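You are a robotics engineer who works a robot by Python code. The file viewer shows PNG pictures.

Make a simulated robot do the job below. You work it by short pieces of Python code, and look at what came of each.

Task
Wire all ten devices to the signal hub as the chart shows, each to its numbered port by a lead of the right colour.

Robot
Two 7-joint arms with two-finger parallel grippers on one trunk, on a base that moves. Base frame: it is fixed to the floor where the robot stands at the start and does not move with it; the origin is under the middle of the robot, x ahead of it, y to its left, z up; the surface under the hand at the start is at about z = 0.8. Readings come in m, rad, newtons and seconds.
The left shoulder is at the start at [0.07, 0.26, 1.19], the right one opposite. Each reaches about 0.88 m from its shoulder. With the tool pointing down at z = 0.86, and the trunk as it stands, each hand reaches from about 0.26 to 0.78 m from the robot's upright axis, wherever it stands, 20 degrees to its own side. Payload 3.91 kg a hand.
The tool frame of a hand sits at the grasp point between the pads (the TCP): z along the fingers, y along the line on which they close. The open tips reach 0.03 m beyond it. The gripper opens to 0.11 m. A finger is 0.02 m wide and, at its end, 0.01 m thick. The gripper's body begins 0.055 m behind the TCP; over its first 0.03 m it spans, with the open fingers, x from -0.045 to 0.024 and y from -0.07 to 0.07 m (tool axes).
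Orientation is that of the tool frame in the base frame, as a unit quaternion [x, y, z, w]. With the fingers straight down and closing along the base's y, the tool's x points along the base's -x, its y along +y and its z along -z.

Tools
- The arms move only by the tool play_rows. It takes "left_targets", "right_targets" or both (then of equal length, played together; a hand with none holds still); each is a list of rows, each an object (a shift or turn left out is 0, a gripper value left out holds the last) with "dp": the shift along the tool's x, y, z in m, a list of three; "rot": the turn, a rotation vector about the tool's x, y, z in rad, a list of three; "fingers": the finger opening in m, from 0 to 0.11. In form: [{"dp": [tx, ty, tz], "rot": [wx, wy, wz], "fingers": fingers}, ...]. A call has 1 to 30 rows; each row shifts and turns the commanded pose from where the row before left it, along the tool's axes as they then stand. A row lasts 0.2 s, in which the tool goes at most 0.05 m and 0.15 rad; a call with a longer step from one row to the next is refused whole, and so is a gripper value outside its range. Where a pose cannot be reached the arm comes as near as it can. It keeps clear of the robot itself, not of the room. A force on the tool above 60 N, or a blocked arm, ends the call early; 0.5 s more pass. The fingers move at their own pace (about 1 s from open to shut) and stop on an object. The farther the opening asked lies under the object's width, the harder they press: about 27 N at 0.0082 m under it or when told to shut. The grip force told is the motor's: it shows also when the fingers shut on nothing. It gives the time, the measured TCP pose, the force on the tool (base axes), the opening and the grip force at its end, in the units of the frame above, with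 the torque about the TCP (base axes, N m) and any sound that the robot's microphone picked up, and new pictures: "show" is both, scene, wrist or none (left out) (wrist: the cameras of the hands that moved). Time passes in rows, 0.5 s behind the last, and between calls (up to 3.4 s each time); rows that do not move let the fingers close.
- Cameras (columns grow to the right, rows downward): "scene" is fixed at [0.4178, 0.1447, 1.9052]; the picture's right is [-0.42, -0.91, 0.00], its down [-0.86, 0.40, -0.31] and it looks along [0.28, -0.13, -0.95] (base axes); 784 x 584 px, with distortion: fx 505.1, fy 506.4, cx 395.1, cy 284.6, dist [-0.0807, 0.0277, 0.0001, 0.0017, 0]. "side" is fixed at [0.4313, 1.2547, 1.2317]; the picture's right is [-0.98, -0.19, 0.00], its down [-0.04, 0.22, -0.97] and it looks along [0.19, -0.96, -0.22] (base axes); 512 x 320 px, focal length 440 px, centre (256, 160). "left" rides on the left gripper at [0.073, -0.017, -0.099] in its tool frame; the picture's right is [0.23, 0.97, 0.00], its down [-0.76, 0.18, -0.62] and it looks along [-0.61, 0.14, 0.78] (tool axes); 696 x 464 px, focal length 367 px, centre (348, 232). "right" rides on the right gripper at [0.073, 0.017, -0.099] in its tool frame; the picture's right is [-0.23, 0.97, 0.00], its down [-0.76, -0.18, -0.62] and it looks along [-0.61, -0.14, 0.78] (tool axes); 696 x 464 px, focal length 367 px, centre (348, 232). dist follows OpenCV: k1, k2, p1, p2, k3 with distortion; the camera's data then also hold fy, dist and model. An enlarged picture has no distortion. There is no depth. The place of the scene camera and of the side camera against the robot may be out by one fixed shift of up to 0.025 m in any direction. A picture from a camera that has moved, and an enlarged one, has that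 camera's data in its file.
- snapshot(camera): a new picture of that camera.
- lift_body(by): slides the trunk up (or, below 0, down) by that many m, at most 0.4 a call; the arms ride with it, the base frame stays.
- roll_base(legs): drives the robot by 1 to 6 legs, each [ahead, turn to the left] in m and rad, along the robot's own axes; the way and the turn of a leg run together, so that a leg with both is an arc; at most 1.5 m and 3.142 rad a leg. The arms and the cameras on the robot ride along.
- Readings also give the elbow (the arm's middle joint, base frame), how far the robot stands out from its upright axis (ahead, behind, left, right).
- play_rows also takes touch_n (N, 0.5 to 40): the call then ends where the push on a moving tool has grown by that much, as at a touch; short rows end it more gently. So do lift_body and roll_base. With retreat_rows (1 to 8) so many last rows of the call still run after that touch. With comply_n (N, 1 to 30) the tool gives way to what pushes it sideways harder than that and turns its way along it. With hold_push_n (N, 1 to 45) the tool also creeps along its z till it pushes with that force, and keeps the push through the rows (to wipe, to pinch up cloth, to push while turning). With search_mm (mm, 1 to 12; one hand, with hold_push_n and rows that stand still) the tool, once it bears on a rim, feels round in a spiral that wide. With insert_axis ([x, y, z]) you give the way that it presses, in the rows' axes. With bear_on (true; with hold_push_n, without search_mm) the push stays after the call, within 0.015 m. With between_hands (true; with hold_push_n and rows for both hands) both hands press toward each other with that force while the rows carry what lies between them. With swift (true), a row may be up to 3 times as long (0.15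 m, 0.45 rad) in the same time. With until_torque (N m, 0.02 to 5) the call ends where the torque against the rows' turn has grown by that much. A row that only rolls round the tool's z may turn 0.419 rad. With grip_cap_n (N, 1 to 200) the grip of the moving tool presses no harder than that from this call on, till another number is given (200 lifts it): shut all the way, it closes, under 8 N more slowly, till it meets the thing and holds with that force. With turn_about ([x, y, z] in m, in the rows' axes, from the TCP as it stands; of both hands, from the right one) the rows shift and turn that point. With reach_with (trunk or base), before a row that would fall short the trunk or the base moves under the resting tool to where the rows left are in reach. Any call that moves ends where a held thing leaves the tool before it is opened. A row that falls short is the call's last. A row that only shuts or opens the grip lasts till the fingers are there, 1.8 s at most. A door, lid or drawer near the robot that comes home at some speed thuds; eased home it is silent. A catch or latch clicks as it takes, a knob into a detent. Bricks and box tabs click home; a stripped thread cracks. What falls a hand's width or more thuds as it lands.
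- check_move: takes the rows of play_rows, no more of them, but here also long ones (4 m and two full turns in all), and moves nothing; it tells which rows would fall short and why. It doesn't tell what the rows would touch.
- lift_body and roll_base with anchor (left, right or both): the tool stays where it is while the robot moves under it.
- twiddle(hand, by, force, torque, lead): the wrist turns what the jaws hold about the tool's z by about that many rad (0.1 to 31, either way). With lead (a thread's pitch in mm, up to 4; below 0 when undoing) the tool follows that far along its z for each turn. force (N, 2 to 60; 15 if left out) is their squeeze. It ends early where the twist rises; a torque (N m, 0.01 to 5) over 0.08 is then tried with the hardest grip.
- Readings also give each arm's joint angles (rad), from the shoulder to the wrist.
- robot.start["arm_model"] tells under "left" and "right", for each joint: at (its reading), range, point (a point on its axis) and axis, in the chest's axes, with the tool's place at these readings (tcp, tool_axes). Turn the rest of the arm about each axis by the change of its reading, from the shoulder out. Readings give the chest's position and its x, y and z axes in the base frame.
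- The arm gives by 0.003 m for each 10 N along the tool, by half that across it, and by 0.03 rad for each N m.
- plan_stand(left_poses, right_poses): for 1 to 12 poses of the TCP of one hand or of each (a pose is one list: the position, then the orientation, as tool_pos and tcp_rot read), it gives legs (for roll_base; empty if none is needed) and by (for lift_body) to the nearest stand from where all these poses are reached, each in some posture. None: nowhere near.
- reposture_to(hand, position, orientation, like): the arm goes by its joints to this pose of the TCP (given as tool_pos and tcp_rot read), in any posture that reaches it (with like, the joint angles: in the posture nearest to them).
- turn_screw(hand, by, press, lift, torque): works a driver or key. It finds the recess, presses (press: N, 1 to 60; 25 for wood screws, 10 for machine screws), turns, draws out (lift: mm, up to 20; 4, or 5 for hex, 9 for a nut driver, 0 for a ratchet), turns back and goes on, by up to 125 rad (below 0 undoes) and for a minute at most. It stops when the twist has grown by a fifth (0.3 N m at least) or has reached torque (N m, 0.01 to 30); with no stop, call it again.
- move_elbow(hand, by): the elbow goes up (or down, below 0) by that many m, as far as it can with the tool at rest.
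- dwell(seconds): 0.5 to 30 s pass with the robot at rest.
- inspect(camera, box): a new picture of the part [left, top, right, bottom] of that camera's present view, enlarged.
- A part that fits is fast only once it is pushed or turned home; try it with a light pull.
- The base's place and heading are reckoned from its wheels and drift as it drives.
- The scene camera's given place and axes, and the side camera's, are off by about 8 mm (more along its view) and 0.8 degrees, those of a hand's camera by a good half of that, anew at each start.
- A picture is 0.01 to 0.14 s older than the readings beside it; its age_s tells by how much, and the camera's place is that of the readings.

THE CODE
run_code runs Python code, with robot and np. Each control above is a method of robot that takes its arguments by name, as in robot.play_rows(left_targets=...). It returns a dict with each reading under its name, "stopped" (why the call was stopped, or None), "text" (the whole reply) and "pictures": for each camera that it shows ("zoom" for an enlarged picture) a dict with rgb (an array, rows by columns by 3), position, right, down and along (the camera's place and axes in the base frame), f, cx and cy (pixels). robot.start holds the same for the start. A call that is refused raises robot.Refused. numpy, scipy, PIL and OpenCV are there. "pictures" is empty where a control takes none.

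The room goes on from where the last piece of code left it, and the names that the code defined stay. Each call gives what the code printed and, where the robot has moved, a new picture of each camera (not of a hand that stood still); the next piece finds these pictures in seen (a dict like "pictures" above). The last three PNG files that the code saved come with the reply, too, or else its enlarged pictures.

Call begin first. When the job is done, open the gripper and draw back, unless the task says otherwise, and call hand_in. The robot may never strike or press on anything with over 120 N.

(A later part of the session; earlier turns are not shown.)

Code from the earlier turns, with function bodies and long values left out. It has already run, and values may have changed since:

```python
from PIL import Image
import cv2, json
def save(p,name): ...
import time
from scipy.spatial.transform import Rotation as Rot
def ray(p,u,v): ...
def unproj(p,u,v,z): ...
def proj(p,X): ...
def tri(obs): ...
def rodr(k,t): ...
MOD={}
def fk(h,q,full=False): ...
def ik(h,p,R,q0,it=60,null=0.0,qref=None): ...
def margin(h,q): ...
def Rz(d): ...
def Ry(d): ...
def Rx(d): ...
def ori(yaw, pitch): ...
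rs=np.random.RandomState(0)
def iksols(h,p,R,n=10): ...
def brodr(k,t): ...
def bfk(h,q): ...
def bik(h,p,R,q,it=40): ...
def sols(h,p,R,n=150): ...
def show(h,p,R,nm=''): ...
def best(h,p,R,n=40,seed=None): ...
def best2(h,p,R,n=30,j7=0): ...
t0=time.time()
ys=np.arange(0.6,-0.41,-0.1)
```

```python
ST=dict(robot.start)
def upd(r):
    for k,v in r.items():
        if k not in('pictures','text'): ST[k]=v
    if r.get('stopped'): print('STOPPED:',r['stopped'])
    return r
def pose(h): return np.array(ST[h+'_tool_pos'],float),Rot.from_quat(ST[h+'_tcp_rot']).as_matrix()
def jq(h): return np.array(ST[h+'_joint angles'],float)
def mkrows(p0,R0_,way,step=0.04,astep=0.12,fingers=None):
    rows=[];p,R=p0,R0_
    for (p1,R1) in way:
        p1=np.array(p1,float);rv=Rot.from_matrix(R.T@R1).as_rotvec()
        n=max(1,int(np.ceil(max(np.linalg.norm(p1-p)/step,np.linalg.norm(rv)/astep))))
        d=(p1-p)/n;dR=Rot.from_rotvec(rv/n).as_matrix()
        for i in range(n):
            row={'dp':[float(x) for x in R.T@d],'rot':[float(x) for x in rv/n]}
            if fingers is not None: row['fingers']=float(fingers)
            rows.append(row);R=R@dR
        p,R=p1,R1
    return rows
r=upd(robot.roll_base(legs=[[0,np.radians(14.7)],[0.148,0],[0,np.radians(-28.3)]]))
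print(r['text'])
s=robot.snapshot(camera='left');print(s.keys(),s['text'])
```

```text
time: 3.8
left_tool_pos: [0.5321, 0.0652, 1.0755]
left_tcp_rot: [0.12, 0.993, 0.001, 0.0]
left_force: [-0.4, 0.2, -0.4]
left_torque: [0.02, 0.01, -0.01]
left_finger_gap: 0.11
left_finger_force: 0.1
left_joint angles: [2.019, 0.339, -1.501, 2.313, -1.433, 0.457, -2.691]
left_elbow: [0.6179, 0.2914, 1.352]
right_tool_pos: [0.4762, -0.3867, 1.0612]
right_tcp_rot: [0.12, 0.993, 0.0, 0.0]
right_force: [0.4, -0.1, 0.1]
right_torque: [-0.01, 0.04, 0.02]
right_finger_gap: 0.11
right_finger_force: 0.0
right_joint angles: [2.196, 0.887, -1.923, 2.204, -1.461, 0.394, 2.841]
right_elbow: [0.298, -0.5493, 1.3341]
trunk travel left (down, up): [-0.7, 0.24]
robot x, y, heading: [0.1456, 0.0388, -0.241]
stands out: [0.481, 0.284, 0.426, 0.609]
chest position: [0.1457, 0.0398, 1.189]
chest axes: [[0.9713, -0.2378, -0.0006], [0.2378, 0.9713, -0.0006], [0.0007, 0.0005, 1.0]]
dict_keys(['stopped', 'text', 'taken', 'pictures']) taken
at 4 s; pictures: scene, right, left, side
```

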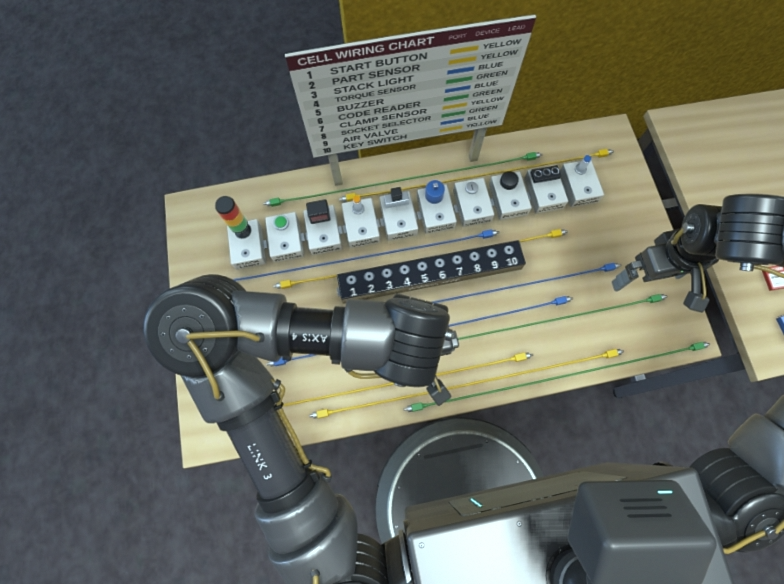

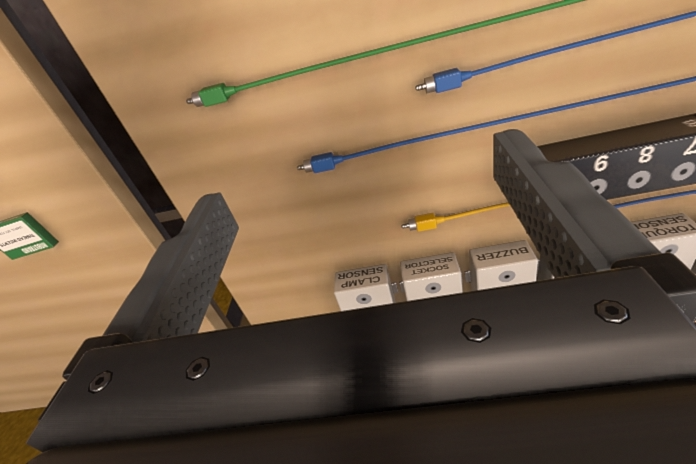

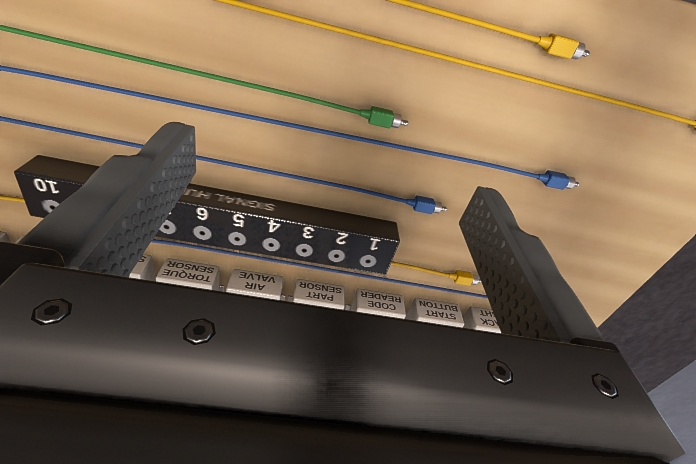

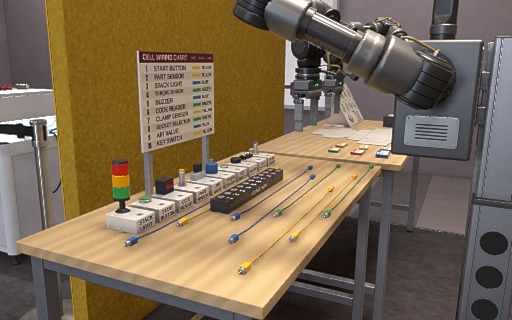

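```python
REG=dict(t=np.zeros(3),th=-13.6)
def W2B(p): return Rz(REG['th'])@np.array(p,float)+REG['t']
def B2W(p): return Rz(-REG['th'])@(np.array(p,float)-REG['t'])
def wpose(h):
    p,R=pose(h);return B2W(p),Rz(-REG['th'])@R
def wrows(h,way,**kw):
    p,R=pose(h);return mkrows(p,R,[(W2B(a),Rz(REG['th'])@b) for a,b in way],**kw)
def chk(h,way):
    rows=wrows(h,way,step=0.15,astep=0.4)
    r=robot.check_move(**{h+'_targets':rows});return r['text']
def go(h,way,step=0.04,astep=0.12,fingers=None,quiet=False,**kw):
    rows=wrows(h,way,step=step,astep=astep,fingers=fingers)
    for i in range(0,len(rows),30):
        r=upd(robot.play_rows(**{h+'_targets':rows[i:i+30]},**kw))
        if r['stopped']:break
    p,R=wpose(h);e=p-np.array(way[-1][0]);ea=np.degrees(np.linalg.norm(Rot.from_matrix(R.T@way[-1][1]).as_rotvec()))
    if not quiet or np.linalg.norm(e)>0.004 or ea>2: print(h,'at',p.round(4),'err mm',(e*1000).round(1),'deg %.1f'%ea,'q',jq(h).round(2),'F',ST[h+'_force'],'gap',ST[h+'_finger_gap'])
    return r
print(wpose('left')[0],wpose('right')[0])
wl=[([0.55,0.25,1.05],ori(90,0)),([0.68,0.28,1.03],ori(150,-25)),([0.75,0.28,1.0],ori(180,-45))]
wr=[([0.58,-0.27,1.05],ori(90,0)),([0.68,-0.2,1.03],ori(150,-20)),([0.75,-0.15,1.0],ori(180,-45))]
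print(chk('left',wl));print(chk('right',wr))
```

```text
[0.5018 0.1885 1.0755] [ 0.5538 -0.2639  1.0612]
every row is in reach
every row is in reach
at 4 s; pictures: scene, side
```

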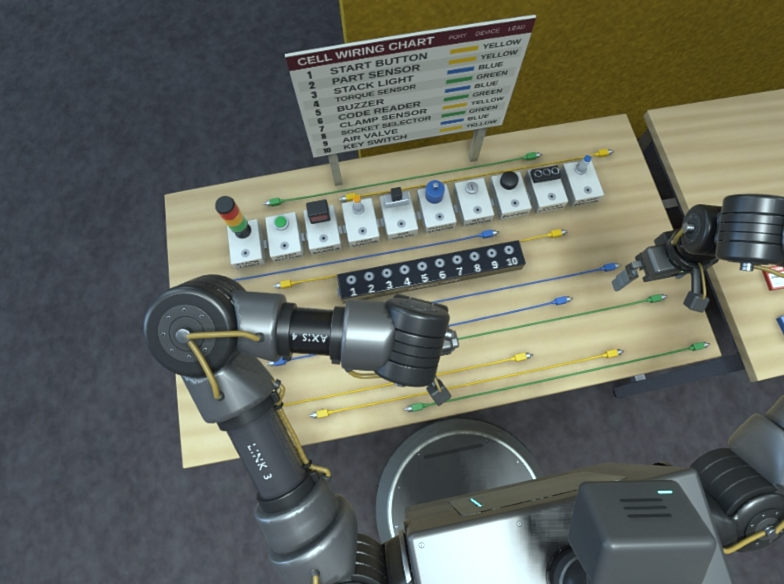

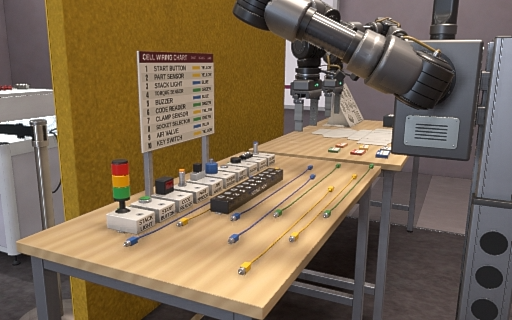

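```python
go('left',wl);go('right',wr)
CAL=[]
def snap(h):
    p=robot.snapshot(camera=h)['pictures'][h];p['tool']=pose(h);p['h']=h;return p
for h in['left','right']:
    p=snap(h);CAL.append(p);tp,tR=p['tool']
    print(h,tR.T@(p['position']-tp),tR.T@p['right'],tR.T@p['down'],tR.T@p['along'])
```

```text
left at [0.7476 0.2796 0.9992] err mm [-2.4 -0.4 -0.8] deg 0.2 q [ 1.87  0.54 -1.97  2.   -1.12 -0.64 -0.17] F [-0.2, -0.3, 0.3] gap 0.11
right at [ 0.7506 -0.1499  1.0011] err mm [0.6 0.1 1.1] deg 0.4 q [ 2.    0.51 -2.17  2.   -0.95 -0.6  -0.17] F [0.3, -0.2, -0.5] gap 0.11
left [ 0.0735 -0.0168 -0.0991] [0.2272 0.9739 0.0003] [-0.7614  0.178  -0.6233] [-0.6072  0.1413  0.7818]
right [ 0.0729  0.0166 -0.0997] [-0.2265  0.974   0.0009] [-0.7615 -0.1766 -0.6236] [-0.6073 -0.142   0.7818]
at 17 s; pictures: scene, right, left, side
```

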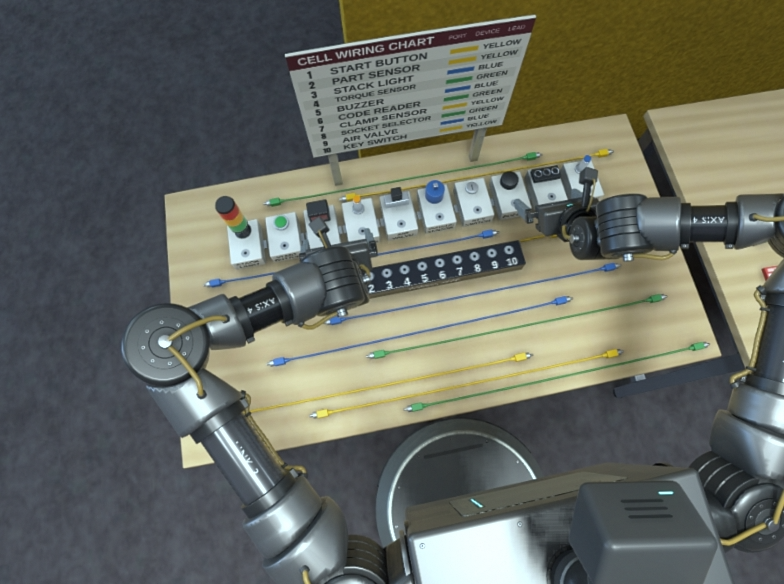

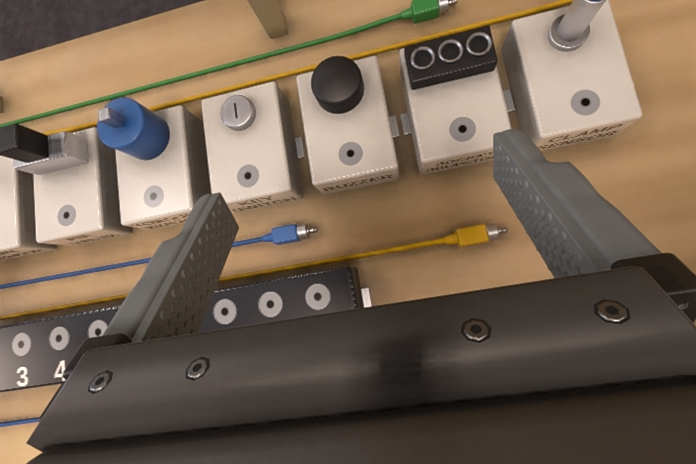

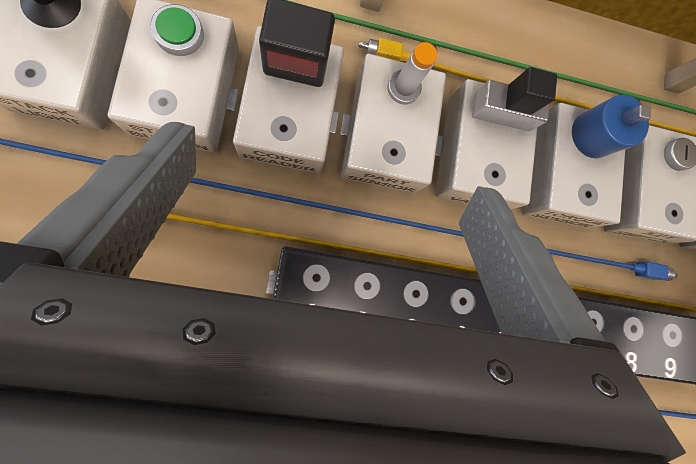

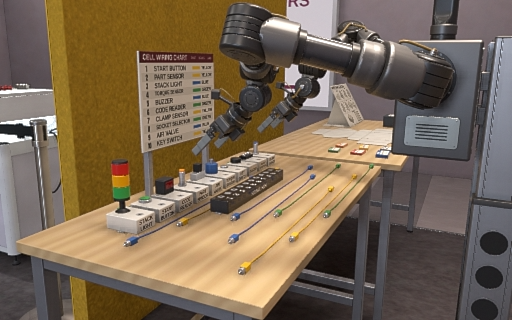

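```python
r=robot.inspect(camera='left',box=[290,245,400,318]); save(r['pictures']['zoom'],'a.png')
def mirror(w): return [([p[0],0.14-p[1],p[2]],(360-y)%360,t) for p,y,t in w]
VW=[([0.68,0.2,0.98],180,-45),([0.70,0.15,0.95],140,-40),([0.76,0.12,0.97],95,-35),([0.72,0.18,1.02],160,-30),([0.72,0.25,0.97],210,-35),([0.78,0.18,0.97],180,-10),([0.76,0.15,0.97],265,0),([0.74,0.15,0.97],290,30),([0.74,0.2,0.98],230,-10),([0.72,0.12,0.93],175,-45),([0.70,0.36,1.02],180,-45)]
go('right',[([0.66,-0.33,1.05],ori(180,-45))])
print(chk('left',[(p,ori(y,t)) for p,y,t in VW[:5]]))
for p,y,t in VW:
    r=go('left',[(p,ori(y,t))])
    if r['stopped']:break
    CAL.append(snap('left'))
go('left',[([0.66,0.45,1.05],ori(180,-45))])
def sheet(ps,name,n=4,s=0.5):
    ims=[cv2.resize(p['rgb'] if isinstance(p,dict) else p,None,fx=s,fy=s,interpolation=cv2.INTER_AREA) for p in ps]
    while len(ims)%n: ims.append(ims[0]*0)
    Image.fromarray(np.vstack([np.hstack(ims[i:i+n]) for i in range(0,len(ims),n)])).save(name)
sheet(CAL[2:],'b.png')
```

```text
right at [ 0.6598 -0.3325  1.0474] err mm [-0.2 -2.5 -2.6] deg 0.2 q [ 2.21  1.19 -2.15  2.26 -1.02 -0.47 -0.62] F [0.0, 0.1, -0.3] gap 0.11
every row is in reach
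left at [0.6792 0.1986 0.9837] err mm [-0.8 -1.4  3.7] deg 0.4 q [ 1.97  0.17 -2.13  2.17 -1.26 -0.67  0.44] F [-0.2, -0.7, -0.5] gap 0.11
left at [0.7013 0.1522 0.9483] err mm [ 1.3  2.2 -1.7] deg 0.1 q [ 1.78  0.48 -2.02  1.98 -0.65 -0.44 -0.91] F [0.3, -0.2, 0.2] gap 0.11
left at [0.7583 0.1209 0.9694] err mm [-1.7  0.9 -0.6] deg 0.2 q [ 1.8   0.32 -2.07  1.41 -0.55  0.46 -1.73] F [0.6, 0.5, 0.4] gap 0.11
left at [0.7212 0.1778 1.0209] err mm [ 1.2 -2.2  0.9] deg 0.6 q [ 2.    0.36 -1.98  1.89 -1.   -0.2  -0.39] F [-0.4, -0.5, -0.8] gap 0.11
left at [0.7205 0.2517 0.9683] err mm [ 0.5  1.7 -1.7] deg 0.3 q [ 1.95  0.17 -2.16  1.84 -1.31 -0.28  0.59] F [-0.4, 0.0, 0.0] gap 0.11
left at [0.7813 0.178  0.969 ] err mm [ 1.3 -2.  -1. ] deg 0.6 q [ 1.9   0.08 -2.15  1.25 -1.08  0.33 -0.37] F [-0.8, 0.0, -0.8] gap 0.11
left at [0.758  0.1511 0.9711] err mm [-2.   1.1  1.1] deg 0.3 q [ 1.84  0.   -2.05  1.08 -1.27  0.46  1.  ] F [0.4, -0.4, -0.3] gap 0.11
left at [0.7416 0.1482 0.9714] err mm [ 1.6 -1.8  1.4] deg 0.2 q [ 1.65  0.45 -1.67  1.57 -0.98  0.11  1.52] F [0.3, -0.2, -0.3] gap 0.11
left at [0.7402 0.2016 0.9796] err mm [ 0.2  1.6 -0.4] deg 0.5 q [ 1.94  0.1  -2.11  1.38 -1.25  0.3   0.54] F [0.2, -0.5, -0.3] gap 0.11
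left at [0.7189 0.1197 0.9287] err mm [-1.1 -0.3 -1.3] deg 0.3 q [ 1.87  0.   -2.22  1.87 -1.   -0.66  0.19] F [-0.2, 0.2, -0.5] gap 0.11
left at [0.7043 0.3557 1.0155] err mm [ 4.3 -4.3 -4.5] deg 0.3 q [ 2.05  0.75 -2.15  2.2  -1.01 -0.62 -0.24] F [-0.1, 0.0, 0.6] gap 0.11
left at [0.653  0.4535 1.0557] err mm [-7.   3.5  5.7] deg 0.4 q [ 2.23  1.12 -2.16  2.32 -1.06 -0.5  -0.48] F [-0.3, -0.1, 1.2] gap 0.11
at 44 s; pictures: scene, right, left, side, a.png, b.png
```

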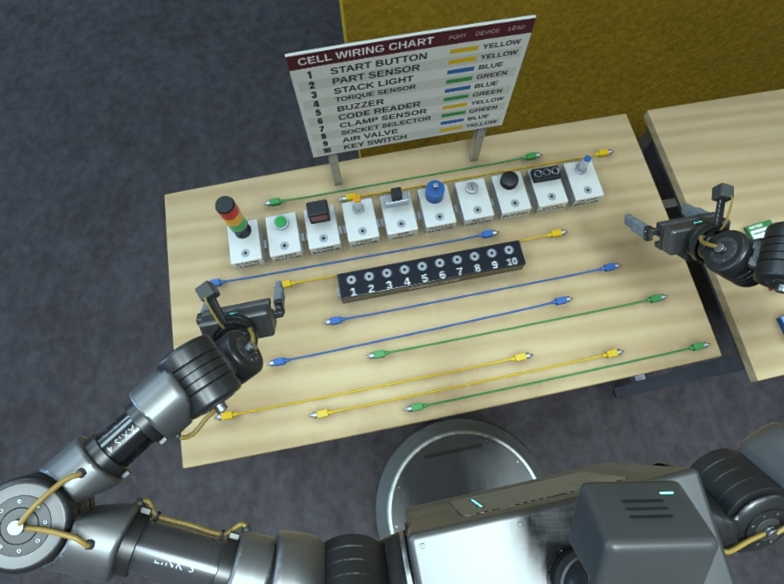

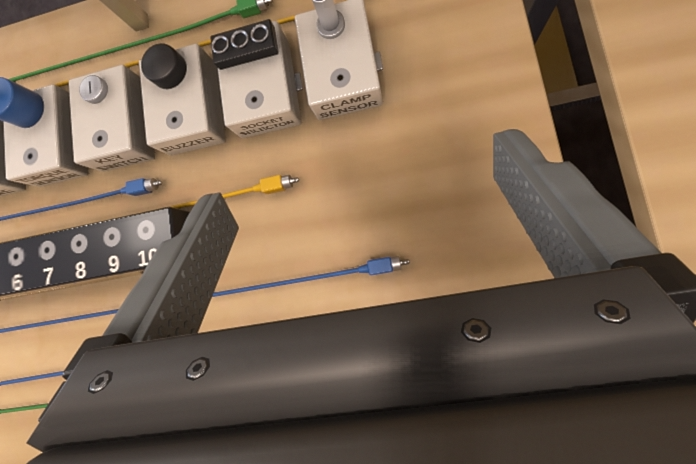

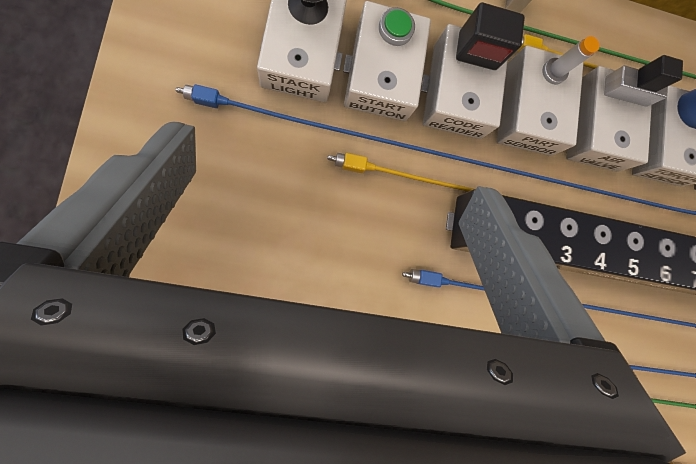

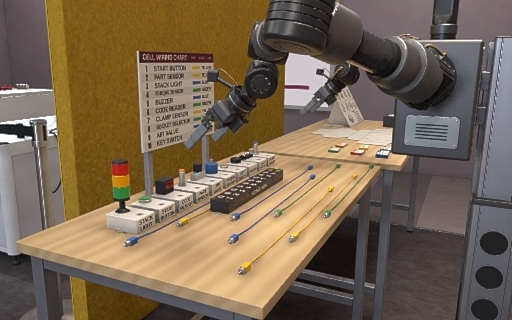

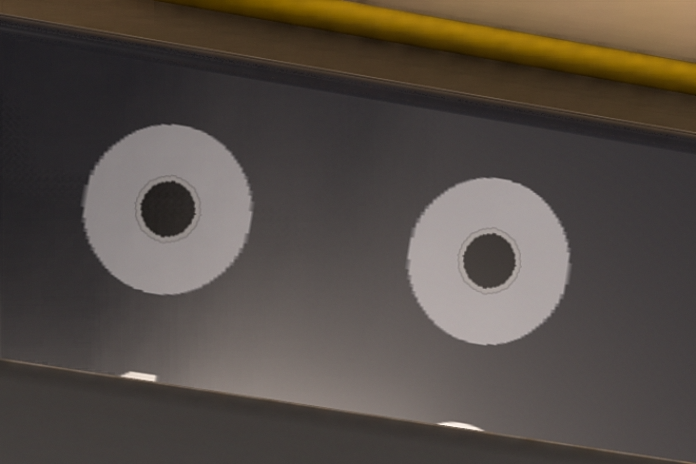

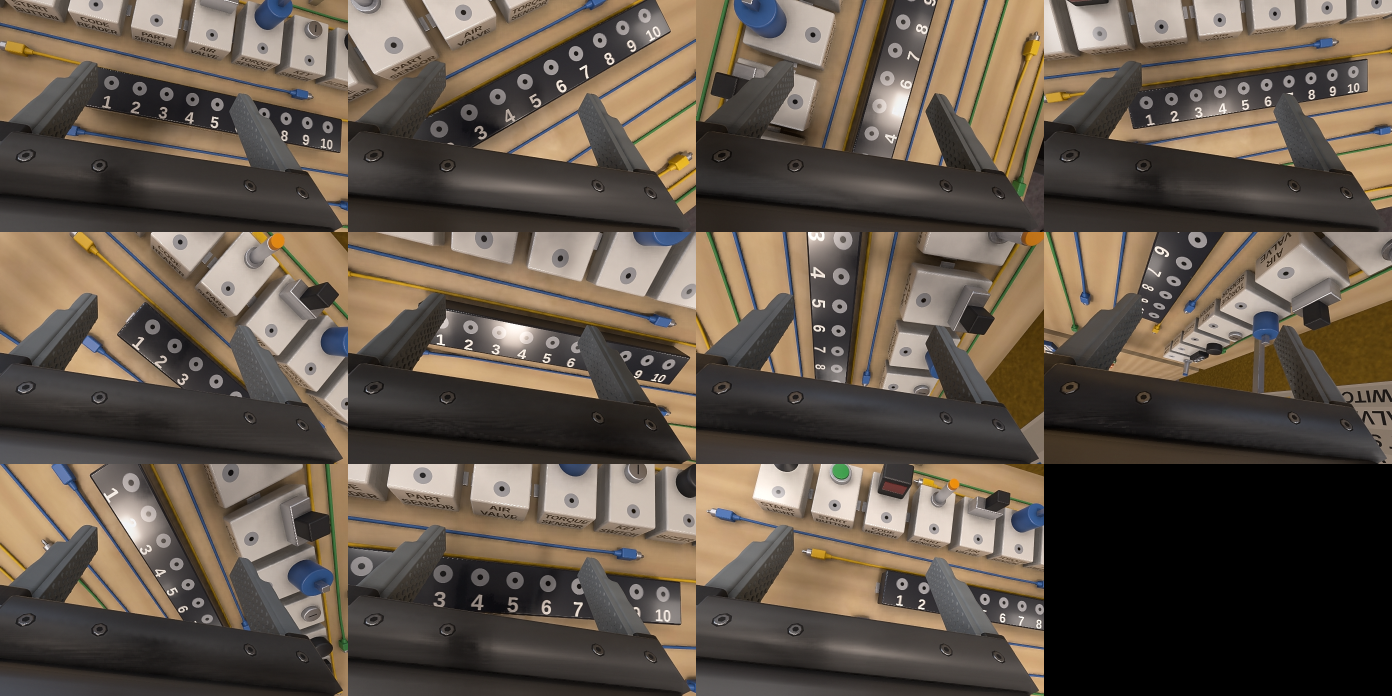

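```python
print(wpose('left')[0],wpose('right')[0])
upd(robot.dwell(seconds=1.0));print(wpose('left')[0],wpose('right')[0])
CMD={h:pose(h) for h in['left','right']}
def sync(hs=('left','right')):
    for h in hs: CMD[h]=pose(h)
def wrows(h,way,**kw):
    p,R=CMD[h];return mkrows(p,R,[(W2B(a),Rz(REG['th'])@b) for a,b in way],**kw)
def go(h,way,step=0.04,astep=0.12,fingers=None,quiet=False,settle=1,**kw):
    rows=wrows(h,way,step=step,astep=astep,fingers=fingers)+[{} if fingers is None else {'fingers':fingers}]*0+[{'dp':[0,0,0]}]*settle
    for i in range(0,len(rows),30):
        r=upd(robot.play_rows(**{h+'_targets':rows[i:i+30]},**kw))
        if r['stopped']:break
    p,R=wpose(h);e=p-np.array(way[-1][0]);ea=np.degrees(np.linalg.norm(Rot.from_matrix(R.T@way[-1][1]).as_rotvec()))
    if r['stopped'] or np.linalg.norm(e)>0.004 or ea>1.5: sync([h])
    else: CMD[h]=(W2B(way[-1][0]),Rz(REG['th'])@way[-1][1])
    if not quiet or np.linalg.norm(e)>0.004 or ea>2: print(h,'at',p.round(4),'err mm',(e*1000).round(1),'deg %.1f'%ea,'q',jq(h).round(2),'F',ST[h+'_force'],'gap',ST[h+'_finger_gap'])
    return r
for p,y,t in mirror(VW[:-1])+[([0.72,-0.28,1.0],180,-45)]:
    r=go('right',[(p,ori(y,t))])
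    if r['stopped']:break
    CAL.append(snap('right'))
print(r['text'])
```

```text
[0.653  0.4535 1.0557] [ 0.6572 -0.3336  1.0475]
[0.6519 0.4542 1.0555] [ 0.6571 -0.3331  1.0478]
right at [ 0.6801 -0.059   0.9824] err mm [0.1 1.  2.4] deg 0.5 q [ 1.98  0.18 -2.14  2.17 -1.23 -0.67  0.4 ] F [-0.3, 0.6, -0.3] gap 0.11
right at [ 0.7012 -0.0064  0.9523] err mm [1.2 3.6 2.3] deg 0.4 q [ 1.8   0.46 -2.05  1.99 -0.62 -0.43 -0.9 ] F [0.3, -1.3, -0.9] gap 0.11
right at [0.762  0.0191 0.9699] err mm [ 2.  -0.9 -0.1] deg 0.3 q [ 1.81  0.32 -2.09  1.4  -0.53  0.48 -1.73] F [1.1, -1.2, -0.9] gap 0.11
right at [ 0.7197 -0.0415  1.0205] err mm [-0.3 -1.5  0.5] deg 0.4 q [ 2.    0.37 -2.    1.9  -0.98 -0.18 -0.42] F [-0.2, 0.1, -0.7] gap 0.11
right at [ 0.7198 -0.1127  0.9685] err mm [-0.2 -2.7 -1.5] deg 0.3 q [ 1.97  0.17 -2.19  1.85 -1.28 -0.27  0.59] F [-0.5, -0.3, -0.5] gap 0.11
right at [ 0.7788 -0.0418  0.9685] err mm [-1.2 -1.8 -1.5] deg 0.6 q [ 1.9   0.09 -2.15  1.26 -1.07  0.32 -0.37] F [0.5, 0.3, 0.0] gap 0.11
right at [ 0.7597 -0.011   0.9692] err mm [-0.3 -1.  -0.8] deg 0.4 q [ 1.85 -0.01 -2.08  1.06 -1.26  0.49  0.98] F [0.7, -0.2, 0.3] gap 0.11
right at [ 0.74   -0.0123  0.9694] err mm [ 0.  -2.3 -0.6] deg 0.5 q [ 1.66  0.45 -1.69  1.56 -0.97  0.14  1.52] F [0.2, 0.3, 0.3] gap 0.11
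right at [ 0.7401 -0.0611  0.9818] err mm [ 0.1 -1.1  1.8] deg 0.5 q [ 1.95  0.1  -2.13  1.38 -1.22  0.32  0.54] F [-0.1, -0.2, -0.6] gap 0.11
right at [0.7201 0.0191 0.9298] err mm [ 0.1 -0.9 -0.2] deg 0.4 q [ 1.87  0.02 -2.21  1.87 -1.   -0.66  0.16] F [0.2, -1.1, -0.3] gap 0.11
right at [ 0.7193 -0.2794  0.9994] err mm [-0.7  0.6 -0.6] deg 0.7 q [ 2.01  0.94 -2.17  2.09 -0.84 -0.57 -0.58] F [0.0, 0.0, -1.0] gap 0.11
time: 70.7
left_tool_pos: [0.7411, 0.2888, 1.0557]
left_tcp_rot: [0.917, -0.107, 0.382, 0.044]
left_force: [-0.1, 0.0, 0.8]
left_torque: [0.03, -0.02, -0.02]
left_finger_gap: 0.11
left_finger_force: 0.1
left_joint angles: [2.25, 1.117, -2.175, 2.321, -1.056, -0.499, -0.476]
left_elbow: [0.5079, 0.5581, 1.2931]
right_tool_pos: [0.6334, -0.4407, 0.9994]
right_tcp_rot: [0.92, -0.107, 0.375, 0.045]
right_force: [0.0, 0.0, -1.0]
right_torque: [0.02, 0.03, 0.05]
right_finger_gap: 0.11
right_finger_force: 0.0
right_joint angles: [2.014, 0.937, -2.175, 2.087, -0.84, -0.571, -0.585]
right_elbow: [0.3078, -0.5676, 1.2764]
right joints allow a turn about the tool's z of: [3.665, -2.443]
trunk travel left (down, up): [-0.7, 0.24]
robot x, y, heading: [0.1456, 0.0389, -0.24]
stands out: [0.617, 0.284, 0.665, 0.629]
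chest position: [0.1469, 0.0395, 1.1888]
chest axes: [[0.9715, -0.2372, -0.0003], [0.2372, 0.9715, -0.0002], [0.0003, 0.0001, 1.0]]
at 71 s; pictures: scene, right, side
```

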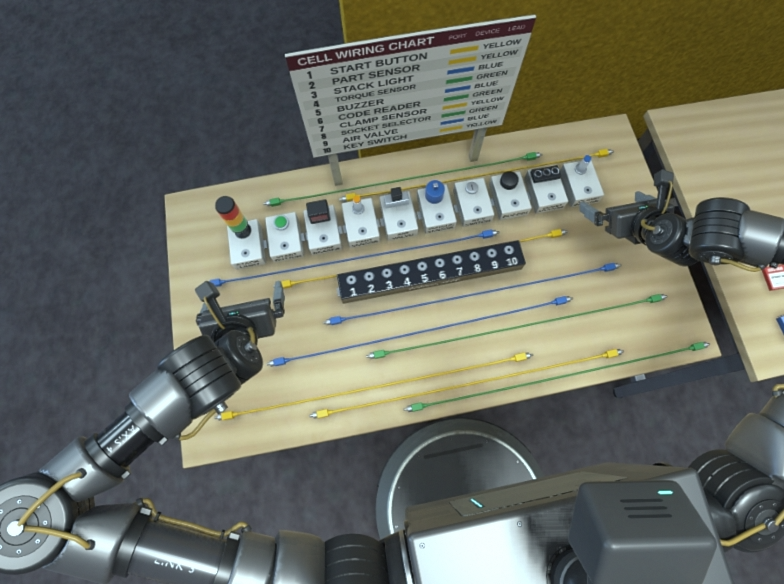

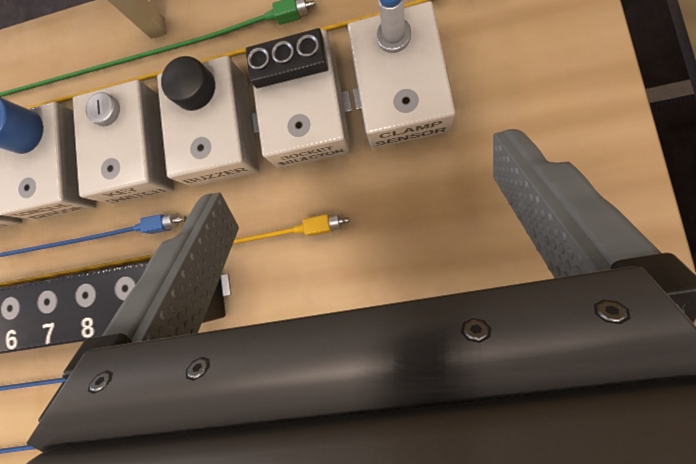

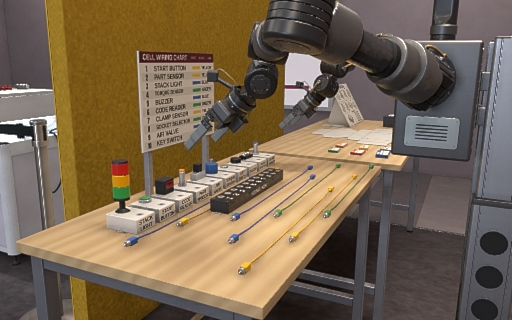

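```python
from scipy.optimize import least_squares
from scipy import ndimage as ndi
def projN(p,X):
    d=np.atleast_2d(X)-p['position'];z=d@p['along'];x=d@p['right']/z;y=d@p['down']/z
    if p.get('dist') is not None:
        k1,k2,p1,p2,k3=p['dist']; r2=x*x+y*y; s=1+k1*r2+k2*r2*r2+k3*r2**3
        x,y=x*s+2*p1*x*y+p2*(r2+2*x*x), y*s+p1*(r2+2*y*y)+2*p2*x*y
    return np.c_[p['cx']+p['f']*x,p['cy']+p.get('fy',p['f'])*y],z
def rect(p,c,ha,hb,res):
    # top view about world point c : picture up=+a, left=+b
    na,nb=int(round(ha/res)),int(round(hb/res))
    A,B=np.meshgrid(c[0]-np.arange(-na,na+1)*res,c[1]-np.arange(-nb,nb+1)*res,indexing='ij')
    X=np.stack([A.ravel(),B.ravel(),np.full(A.size,c[2])],1)@Rz(REG['th']).T+REG['t']
    uv,z=projN(p,X);uv[z<=0]=-99
    mx=(uv[:,0]-0.5).reshape(A.shape).astype(np.float32);my=(uv[:,1]-0.5).reshape(A.shape).astype(np.float32)
    return cv2.remap(p['rgb'],mx,my,cv2.INTER_LINEAR),(mx,my),(na,nb)
def ringk(r,res,s=0.00035):
    n=int(r/res)+5;y,x=np.mgrid[-n:n+1,-n:n+1];d=np.hypot(x,y)+1e-9;w=np.exp(-((d*res-r)/s)**2/2);w/=w.sum()
    return (w*x/d).astype(np.float32),(w*y/d).astype(np.float32)
def findsock(p,c,hub,win=0.012,res=0.00025):
    im,(mx,my),(na,nb)=rect(p,c,win+0.013,win+0.013,res)
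    g=np.log(im.astype(np.float32).mean(2)+10);g=cv2.GaussianBlur(g,(0,0),1.2)
    gx=cv2.Sobel(g,cv2.CV_32F,1,0)/8;gy=cv2.Sobel(g,cv2.CV_32F,0,1)/8;m=np.hypot(gx,gy)+0.012;gx/=m;gy/=m
    kx,ky=ringk(0.0104,res);so=(cv2.filter2D(gx,-1,kx)+cv2.filter2D(gy,-1,ky))*(-1 if hub else 1)
    kx,ky=ringk(0.0034,res);si=cv2.filter2D(gx,-1,kx)+cv2.filter2D(gy,-1,ky)
    s=0.6*so+0.4*si;w=int(win/res);sub=s[na-w:na+w+1,nb-w:nb+w+1];i,j=np.unravel_index(sub.argmax(),sub.shape);i+=na-w;j+=nb-w
    pk=s[i,j];loc=np.clip(s[i-5:i+6,j-5:j+6]-0.8*pk,0,None);yy,xx=np.mgrid[-5:6,-5:6]
    if loc.sum()<=0:return None,0,None
    fi,fj=i+(loc*yy).sum()/loc.sum(),j+(loc*xx).sum()/loc.sum()
    X=np.array([c[0]-(fi-na)*res,c[1]-(fj-nb)*res,c[2]])
    return X,(float(so[i,j]),float(si[i,j])),projN(p,W2B(X))[0][0]
# first guesses from two left views
for uv,uv2 in [((316,278),(223,165))]:
    X,e=tri([(CAL[0],*uv),(CAL[2],*uv2)]);print(B2W(X),e)
X,e=tri([(CAL[0],393,152),(CAL[2],301,53)]);print(B2W(X),e)
for uv in [(30,73),(163,102),(283,128),(393,152),(495,174),(588,194),(674,212)]: print(B2W(unproj(CAL[0],*uv,0.835)))
for uv in [(66,215),(154,196),(247,175),(350,153),(463,129),(585,102),(317,296)]: print(B2W(unproj(CAL[1],*uv,0.835)))
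```

```text
[0.7266 0.2733 0.8405] [np.float64(0.0006830808810959211), np.float64(0.00068308088109597)]
[0.8324 0.2323 0.8363] [np.float64(0.006031243825252548), np.float64(0.00603124382525235)]
[0.8383 0.5022 0.835 ]
[0.8382 0.4103 0.835 ]
[0.8383 0.3193 0.835 ]
[0.8381 0.228  0.835 ]
[0.8383 0.1358 0.835 ]
[0.8384 0.0446 0.835 ]
[ 0.839  -0.0468  0.835 ]
[0.8314 0.1292 0.835 ]
[0.8316 0.0398 0.835 ]
[ 0.8325 -0.048   0.835 ]
[ 0.8325 -0.1378  0.835 ]
[ 0.8323 -0.2285  0.835 ]
[ 0.8329 -0.3185  0.835 ]
[ 0.7228 -0.0927  0.835 ]
at 71 s; pictures: none, as the robot has not moved
```

```python
DEV=['STACK','START','CODE','PART','AIR','TORQUE','KEY','BUZZER','SELECT','CLAMP']
SOCK={}
for i in range(10): SOCK['P%d'%(i+1)]=np.array([0.725,0.271-0.0402*i,0.838])
for i,n in enumerate(DEV): SOCK[n]=np.array([0.835,0.497-0.0903*i,0.838])
NAMES=list(SOCK)
HE={'left':np.zeros(6),'right':np.zeros(6)}
def corr(p,x=None):
    x=HE[p['h']] if x is None else x
    q=dict(p);C=np.c_[p['right'],p['down'],p['along']]
    U,_,Vt=np.linalg.svd(C);C=U@Vt
    q['position']=p['position']+C@x[:3];C2=C@Rot.from_rotvec(x[3:6]).as_matrix()
    q['right'],q['down'],q['along']=C2[:,0],C2[:,1],C2[:,2];return q
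def detect(p,win,names=None,th=(0.3,0.25)):
    out={}
    for n in (names or NAMES):
        uv,z=projN(p,W2B(SOCK[n]));uv=uv[0];H,W=p['rgb'].shape[:2]
        if z[0]<0.03 or not(12<uv[0]<W-12 and 12<uv[1]<H-12):continue
        d=W2B(SOCK[n])-p['position']
        if -d[2]/np.linalg.norm(d)<0.35:continue
        X,s,u=findsock(p,SOCK[n],n[1].isdigit(),win)
        if X is not None and s[0]>th[0] and s[1]>th[1]: out[n]=(u,X,s)
    return out
def fit(OBS,verbose=True):
    nv=len(CAL)
    def res(x):
        he={'left':x[:6],'right':x[6:12]};S=x[12:72].reshape(20,3);dv=x[72:].reshape(nv,6);out=[]
        for k,(p,ob) in enumerate(zip(CAL,OBS)):
            if not ob:continue
            q=corr(p,he[p['h']]+dv[k]);idx=[NAMES.index(n) for n in ob]
            uv,_=projN(q,S[idx]@Rz(REG['th']).T+REG['t']);out.append(((uv-np.array([ob[n][0] for n in ob]))/0.3).ravel())
        out.append((dv/np.array([.0005]*3+[.0015]*3)).ravel());out.append(x[:12]/np.array(([.005]*3+[.01]*3)*2))
        out.append((S-np.array([SOCK[n] for n in NAMES])).ravel()/0.02)
        out.append((S[:10,2]-S[:10,2].mean())/0.0002);out.append((S[10:,2]-S[10:,2].mean())/0.0002)
        return np.concatenate(out)
    x0=np.r_[HE['left'],HE['right'],np.array([SOCK[n] for n in NAMES]).ravel(),np.zeros(nv*6)]
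    s=least_squares(res,x0,loss='soft_l1',x_scale=0.001,max_nfev=30)
    return s
for it,win in enumerate([0.013,0.005]):
    OBS=[detect(corr(p),win) for p in CAL];print([len(o) for o in OBS])
    s=fit(OBS);x=s.x;HE['left']=x[:6].copy();HE['right']=x[6:12].copy()
    for i,n in enumerate(NAMES):SOCK[n]=x[12+3*i:15+3*i].copy()
    n=2*sum(len(o) for o in OBS);print('px rms',0.3*np.sqrt(np.mean(s.fun[:n]**2)),'med',0.3*np.median(np.abs(s.fun[:n])),HE)
print('per view dev',x[72:].reshape(-1,6).std(0))
for n in NAMES:print(n,SOCK[n],sum(n in o for o in OBS))
cov=np.linalg.inv(s.jac.T@s.jac);print(np.sqrt(np.diag(cov))[:15])
```

```text
[14, 11, 14, 11, 7, 15, 9, 13, 9, 9, 9, 13, 11, 13, 12, 8, 15, 8, 9, 10, 11, 8, 12, 8]
px rms 0.8319527037223409 med 0.038254532176864586 {'left': array([ 0.004 ,  0.0001,  0.0002, -0.0006, -0.0002,  0.0014]), 'right': array([-0.0012, -0.0012, -0.0045,  0.0052, -0.01  ,  0.0036])}
[14, 12, 13, 11, 7, 15, 9, 13, 9, 10, 9, 13, 11, 14, 12, 8, 15, 8, 10, 9, 12, 8, 13, 8]
px rms 0.07235092794052642 med 0.03367299045746108 {'left': array([ 0.004 ,  0.0002,  0.0002, -0.0004, -0.0003,  0.0015]), 'right': array([-0.0011, -0.0007, -0.0044,  0.0069, -0.0102,  0.0034])}
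per view dev [0.0005 0.0005 0.0004 0.0008 0.001  0.0006]
P1 [0.7268 0.2692 0.8405] 14
P2 [0.7266 0.2292 0.8406] 14
P3 [0.7265 0.1893 0.8406] 16
P4 [0.7264 0.1494 0.8406] 18
P5 [0.7263 0.1094 0.8405] 20
P6 [0.7262 0.0695 0.8406] 16
P7 [0.7261 0.0296 0.8405] 21
P8 [ 0.726  -0.0103  0.8405] 19
P9 [ 0.7259 -0.0502  0.8406] 16
P10 [ 0.7258 -0.0902  0.8406] 13
STACK [0.8372 0.4935 0.8405] 2
START [0.8369 0.4037 0.8405] 2
CODE [0.8366 0.3138 0.8405] 5
PART [0.8364 0.224  0.8404] 12
AIR [0.8361 0.1341 0.8405] 21
TORQUE [0.8358 0.0443 0.8405] 22
KEY [ 0.8356 -0.0456  0.8405] 19
BUZZER [ 0.8354 -0.1354  0.8405] 8
SELECT [ 0.8352 -0.2252  0.8405] 3
CLAMP [ 0.835  -0.315   0.8405] 2
[0.0004 0.0004 0.0006 0.001  0.0008 0.0011 0.0003 0.0004 0.0006 0.001  0.0009 0.0011 0.0003 0.0004 0.0004]
at 71 s; pictures: none, as the robot has not moved
```

```python
def toW(p):
    q=dict(p);Rm=Rz(-REG['th']);q['position']=B2W(p['position'])
    for k in('right','down','along'):q[k]=Rm@p[k]
    return q
def rect(p,c,ha,hb,res):
    na,nb=int(round(ha/res)),int(round(hb/res))
    A,B=np.meshgrid(c[0]-np.arange(-na,na+1)*res,c[1]-np.arange(-nb,nb+1)*res,indexing='ij')
    X=np.stack([A.ravel(),B.ravel(),np.full(A.size,c[2])],1)
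    uv,z=projN(p,X);uv[z<=0]=-99
    mx=(uv[:,0]-0.5).reshape(A.shape).astype(np.float32);my=(uv[:,1]-0.5).reshape(A.shape).astype(np.float32)
    return cv2.remap(p['rgb'],mx,my,cv2.INTER_LINEAR),(mx,my),(na,nb)
def findsock(p,c,hub,win=0.012,res=0.00025):
    im,(mx,my),(na,nb)=rect(p,c,win+0.013,win+0.013,res)
    g=np.log(im.astype(np.float32).mean(2)+10);g=cv2.GaussianBlur(g,(0,0),1.2)
    gx=cv2.Sobel(g,cv2.CV_32F,1,0)/8;gy=cv2.Sobel(g,cv2.CV_32F,0,1)/8;m=np.hypot(gx,gy)+0.012;gx/=m;gy/=m
    kx,ky=ringk(0.0104,res);so=(cv2.filter2D(gx,-1,kx)+cv2.filter2D(gy,-1,ky))*(-1 if hub else 1)
    kx,ky=ringk(0.0034,res);si=cv2.filter2D(gx,-1,kx)+cv2.filter2D(gy,-1,ky)
    s=0.6*so+0.4*si;w=int(win/res);sub=s[na-w:na+w+1,nb-w:nb+w+1];i,j=np.unravel_index(sub.argmax(),sub.shape);i+=na-w;j+=nb-w
    pk=s[i,j];loc=np.clip(s[i-5:i+6,j-5:j+6]-0.8*pk,0,None);yy,xx=np.mgrid[-5:6,-5:6]
    if loc.sum()<=0:return None,0,None
    fi,fj=i+(loc*yy).sum()/loc.sum(),j+(loc*xx).sum()/loc.sum()
    X=np.array([c[0]-(fi-na)*res,c[1]-(fj-nb)*res,c[2]])
    return X,(float(so[i,j]),float(si[i,j])),projN(p,X)[0][0]
def detect(p,win,names=None,th=(0.3,0.25),off=np.zeros(3)):
    out={}
    for n in (names or NAMES):
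        uv,z=projN(p,SOCK[n]+off);uv=uv[0];H,W=p['rgb'].shape[:2]
        if z[0]<0.03 or not(12<uv[0]<W-12 and 12<uv[1]<H-12):continue
        d=SOCK[n]-p['position']
        if -d[2]/np.linalg.norm(d)<0.3:continue
        X,s,u=findsock(p,SOCK[n]+off,n[1].isdigit(),win)
        if X is not None and s[0]>th[0] and s[1]>th[1]: out[n]=(u,X,s)
    return out
REG0=dict(t=np.zeros(3),th=-13.6)
HE['scene']=np.zeros(6);HE['side']=np.zeros(6)
def cam(h,box=None,raw=False):
    p=robot.snapshot(camera=h)['pictures'][h] if box is None else robot.inspect(camera=h,box=[int(round(v)) for v in box])['pictures']['zoom']
    p['h']=h
    if h in('left','right'):
        q=toW(corr(p));q['tool']=wpose(h);return q
    q=dict(p) if raw else corr(p);Rm=Rz(13.6)
    for k in('position','right','down','along'):q[k]=Rm@q[k]
    return q
go('right',[([0.62,-0.33,1.05],ori(180,-45))],fingers=0.015,settle=5)
Z=[cam('scene',b,raw=True) for b in([220,190,400,324],[330,170,510,304],[440,150,620,284])]
ob=[detect(p,0.017,off=np.array([0.015,-0.008,0]),th=(0.25,0.2)) for p in Z];print([list(o) for o in ob])
def rs_(x): return np.concatenate([(projN(corr(p,x),np.array([SOCK[n] for n in o]))[0]-np.array([o[n][0] for n in o])).ravel() for p,o in zip(Z,ob)]+[x/np.array([.02]*3+[.02]*3)*0.3])
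s=least_squares(rs_,np.zeros(6),loss='soft_l1',x_scale=0.01);print(s.x,np.abs(s.fun).mean(),np.abs(s.fun).max());HE['scene']=s.x
Sc=cam('scene');im,_,_=rect(Sc,[0.73,0.07,0.808],0.37,0.68,0.001);Image.fromarray(im).save('a.png')
p=cam('right',[200,60,520,273]);save(p,'b.png');FZ=p
```

```text
right at [ 0.6205 -0.3307  1.0499] err mm [ 0.5 -0.7 -0.1] deg 0.4 q [ 2.21  1.26 -2.07  2.4  -1.13 -0.48 -0.54] F [0.1, 0.1, 0.2] gap 0.0149
[['P1', 'P2', 'P3', 'STACK', 'START', 'CODE', 'PART'], ['P1', 'P2', 'P3', 'P4', 'P5', 'P6', 'P7', 'P8', 'P9', 'PART', 'AIR', 'TORQUE', 'KEY'], ['P7', 'P8', 'P9', 'P10', 'KEY', 'BUZZER', 'SELECT', 'CLAMP']]
[ 0.0003  0.0094  0.007  -0.006  -0.0028  0.0028] 0.045405478745726945 0.15533912465332378
at 73 s; pictures: scene, right, side, a.png, b.png
```

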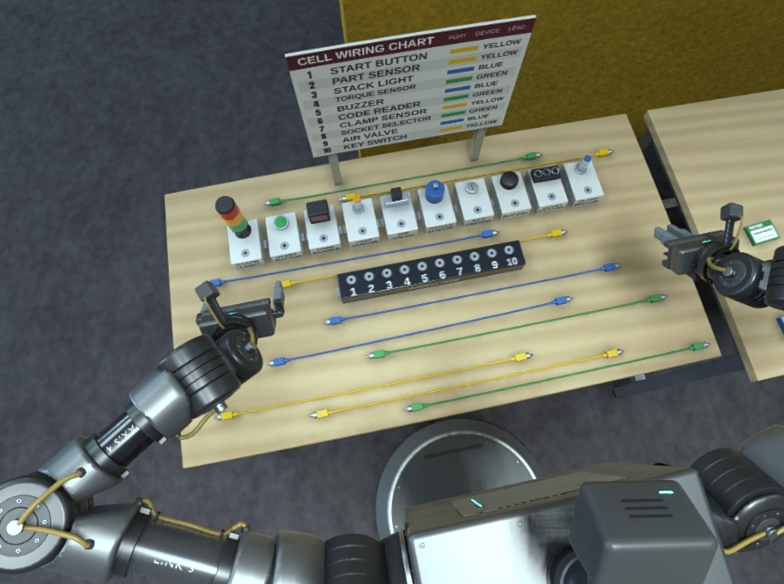

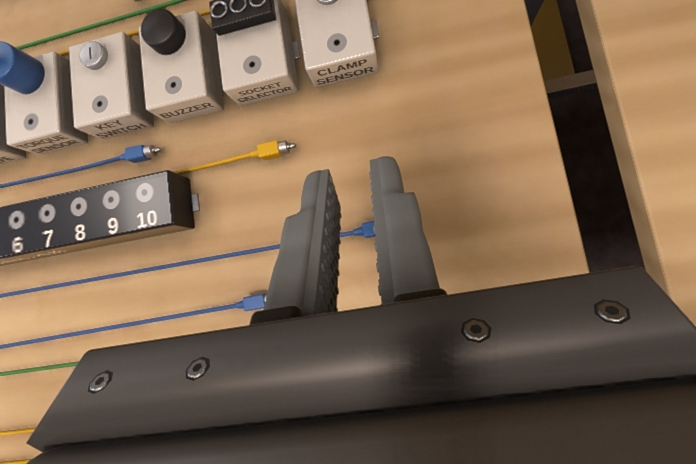

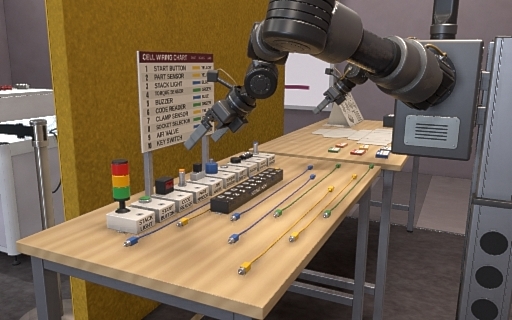

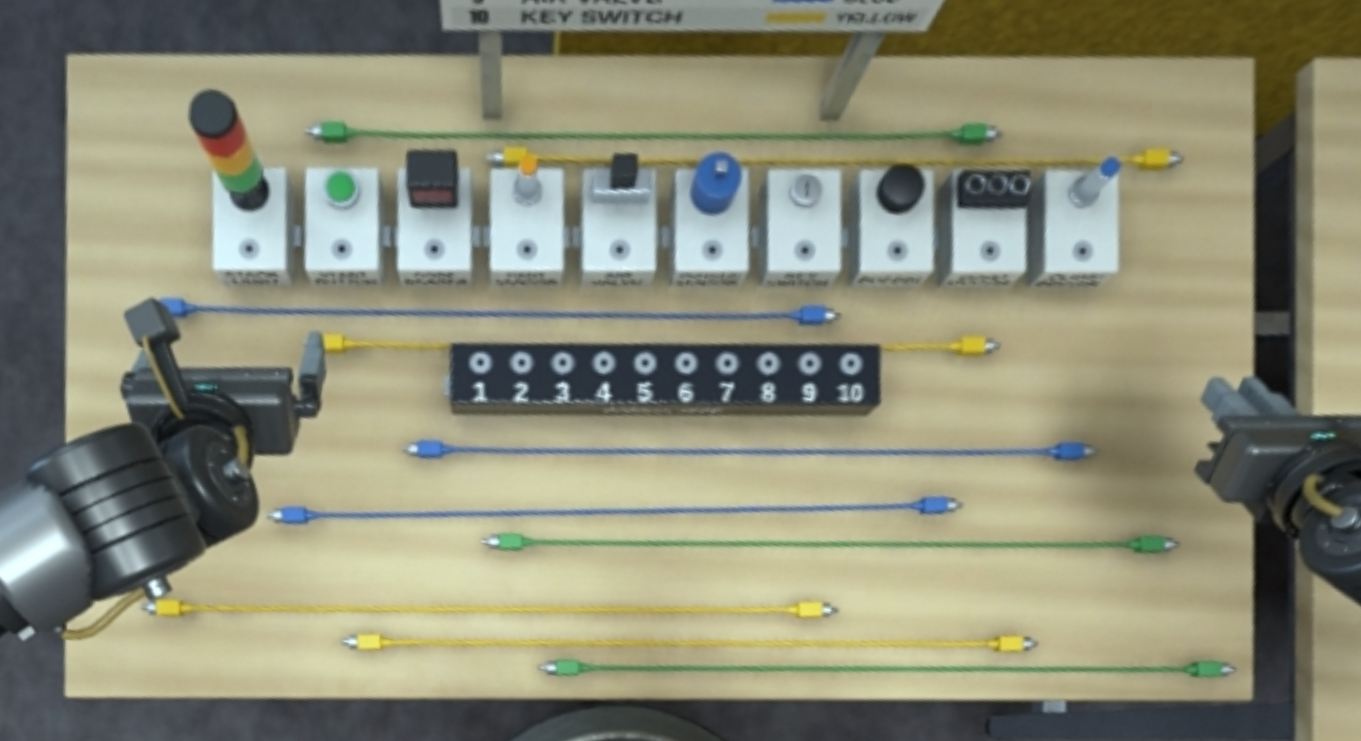

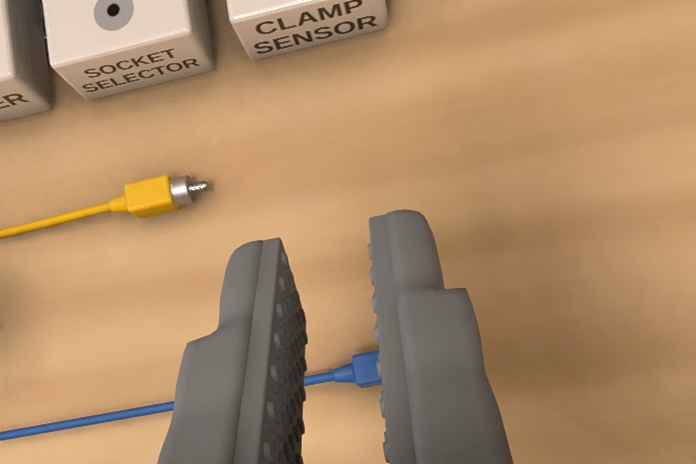

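```python
def totool(p):
    tp,tR=p['tool'];q=dict(p);q['position']=tR.T@(p['position']-tp)
    for k in('right','down','along'):q[k]=tR.T@p[k]
    return q
def hitplane(p,u,v,n,d):
    o,r=ray(p,u,v);n=np.array(n,float);return o+r*(d-o@n)/(r@n)
T=totool(FZ);print(T['position'],T['right'],T['down'],T['along'])
for uv,y in [((279,238),-.0075),((370,218),.0075),((306,330),-.0075),((285,255),-.0075),((303,460),-.0075),((272,460),-.0075)]: print(uv,hitplane(T,*uv,[0,1,0],y))
def boxat(p,X,half):
    u,v=projN(p,X)[0][0];H,W=p['rgb'].shape[:2];hw=half;hh=half*H/W
    u=np.clip(u,hw,W-hw);v=np.clip(v,hh,H-hh);return [u-hw,v-hh,u+hw,v+hh]
def zoomat(h,X,half=60):
    p=cam(h);return cam(h,boxat(p,X,half))
X0=np.array([0.649,-0.32,0.808])
go('right',[([0.63,-0.32,0.89],ori(180,-45))],fingers=0.06,settle=3)
V1=zoomat('right',X0,70);save(V1,'a.png')
go('right',[([0.66,-0.32,0.90],ori(180,0))],settle=3)
V2=zoomat('right',X0,70);save(V2,'b.png')
im,_,_=rect(V1,X0,0.02,0.045,0.0001);Image.fromarray(im).save('c.png');print(V1['position'],V2['position'])
```

```text
[ 0.0778  0.0185 -0.1033] [-0.2349  0.972   0.0047] [-0.7639 -0.1816 -0.6192] [-0.601  -0.1491  0.7852]
(279, 238) [ 0.0078 -0.0075  0.0329]
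(370, 218) [-0.0156  0.0075  0.0786]
(306, 330) [-0.0132 -0.0075  0.0314]
(285, 255) [ 0.0036 -0.0075  0.0336]
(303, 460) [-0.0142 -0.0075 -0.0056]
(272, 460) [ 0.002  -0.0075 -0.0217]
right at [ 0.6311 -0.3227  0.8932] err mm [ 1.1 -2.7  3.2] deg 0.4 q [ 1.66  1.24 -2.16  2.23 -0.46 -0.82 -1.03] F [0.0, 0.9, 0.5] gap 0.0601
right at [ 0.6593 -0.3176  0.8992] err mm [-0.7  2.4 -0.8] deg 0.1 q [ 1.83  0.81 -2.13  1.68 -1.18  0.14 -0.72] F [-0.1, -0.3, -1.4] gap 0.0601
[ 0.6145 -0.3401  1.019 ] [ 0.7355 -0.3354  1.0008]
at 77 s; pictures: scene, right, side, a.png, b.png, c.png
```

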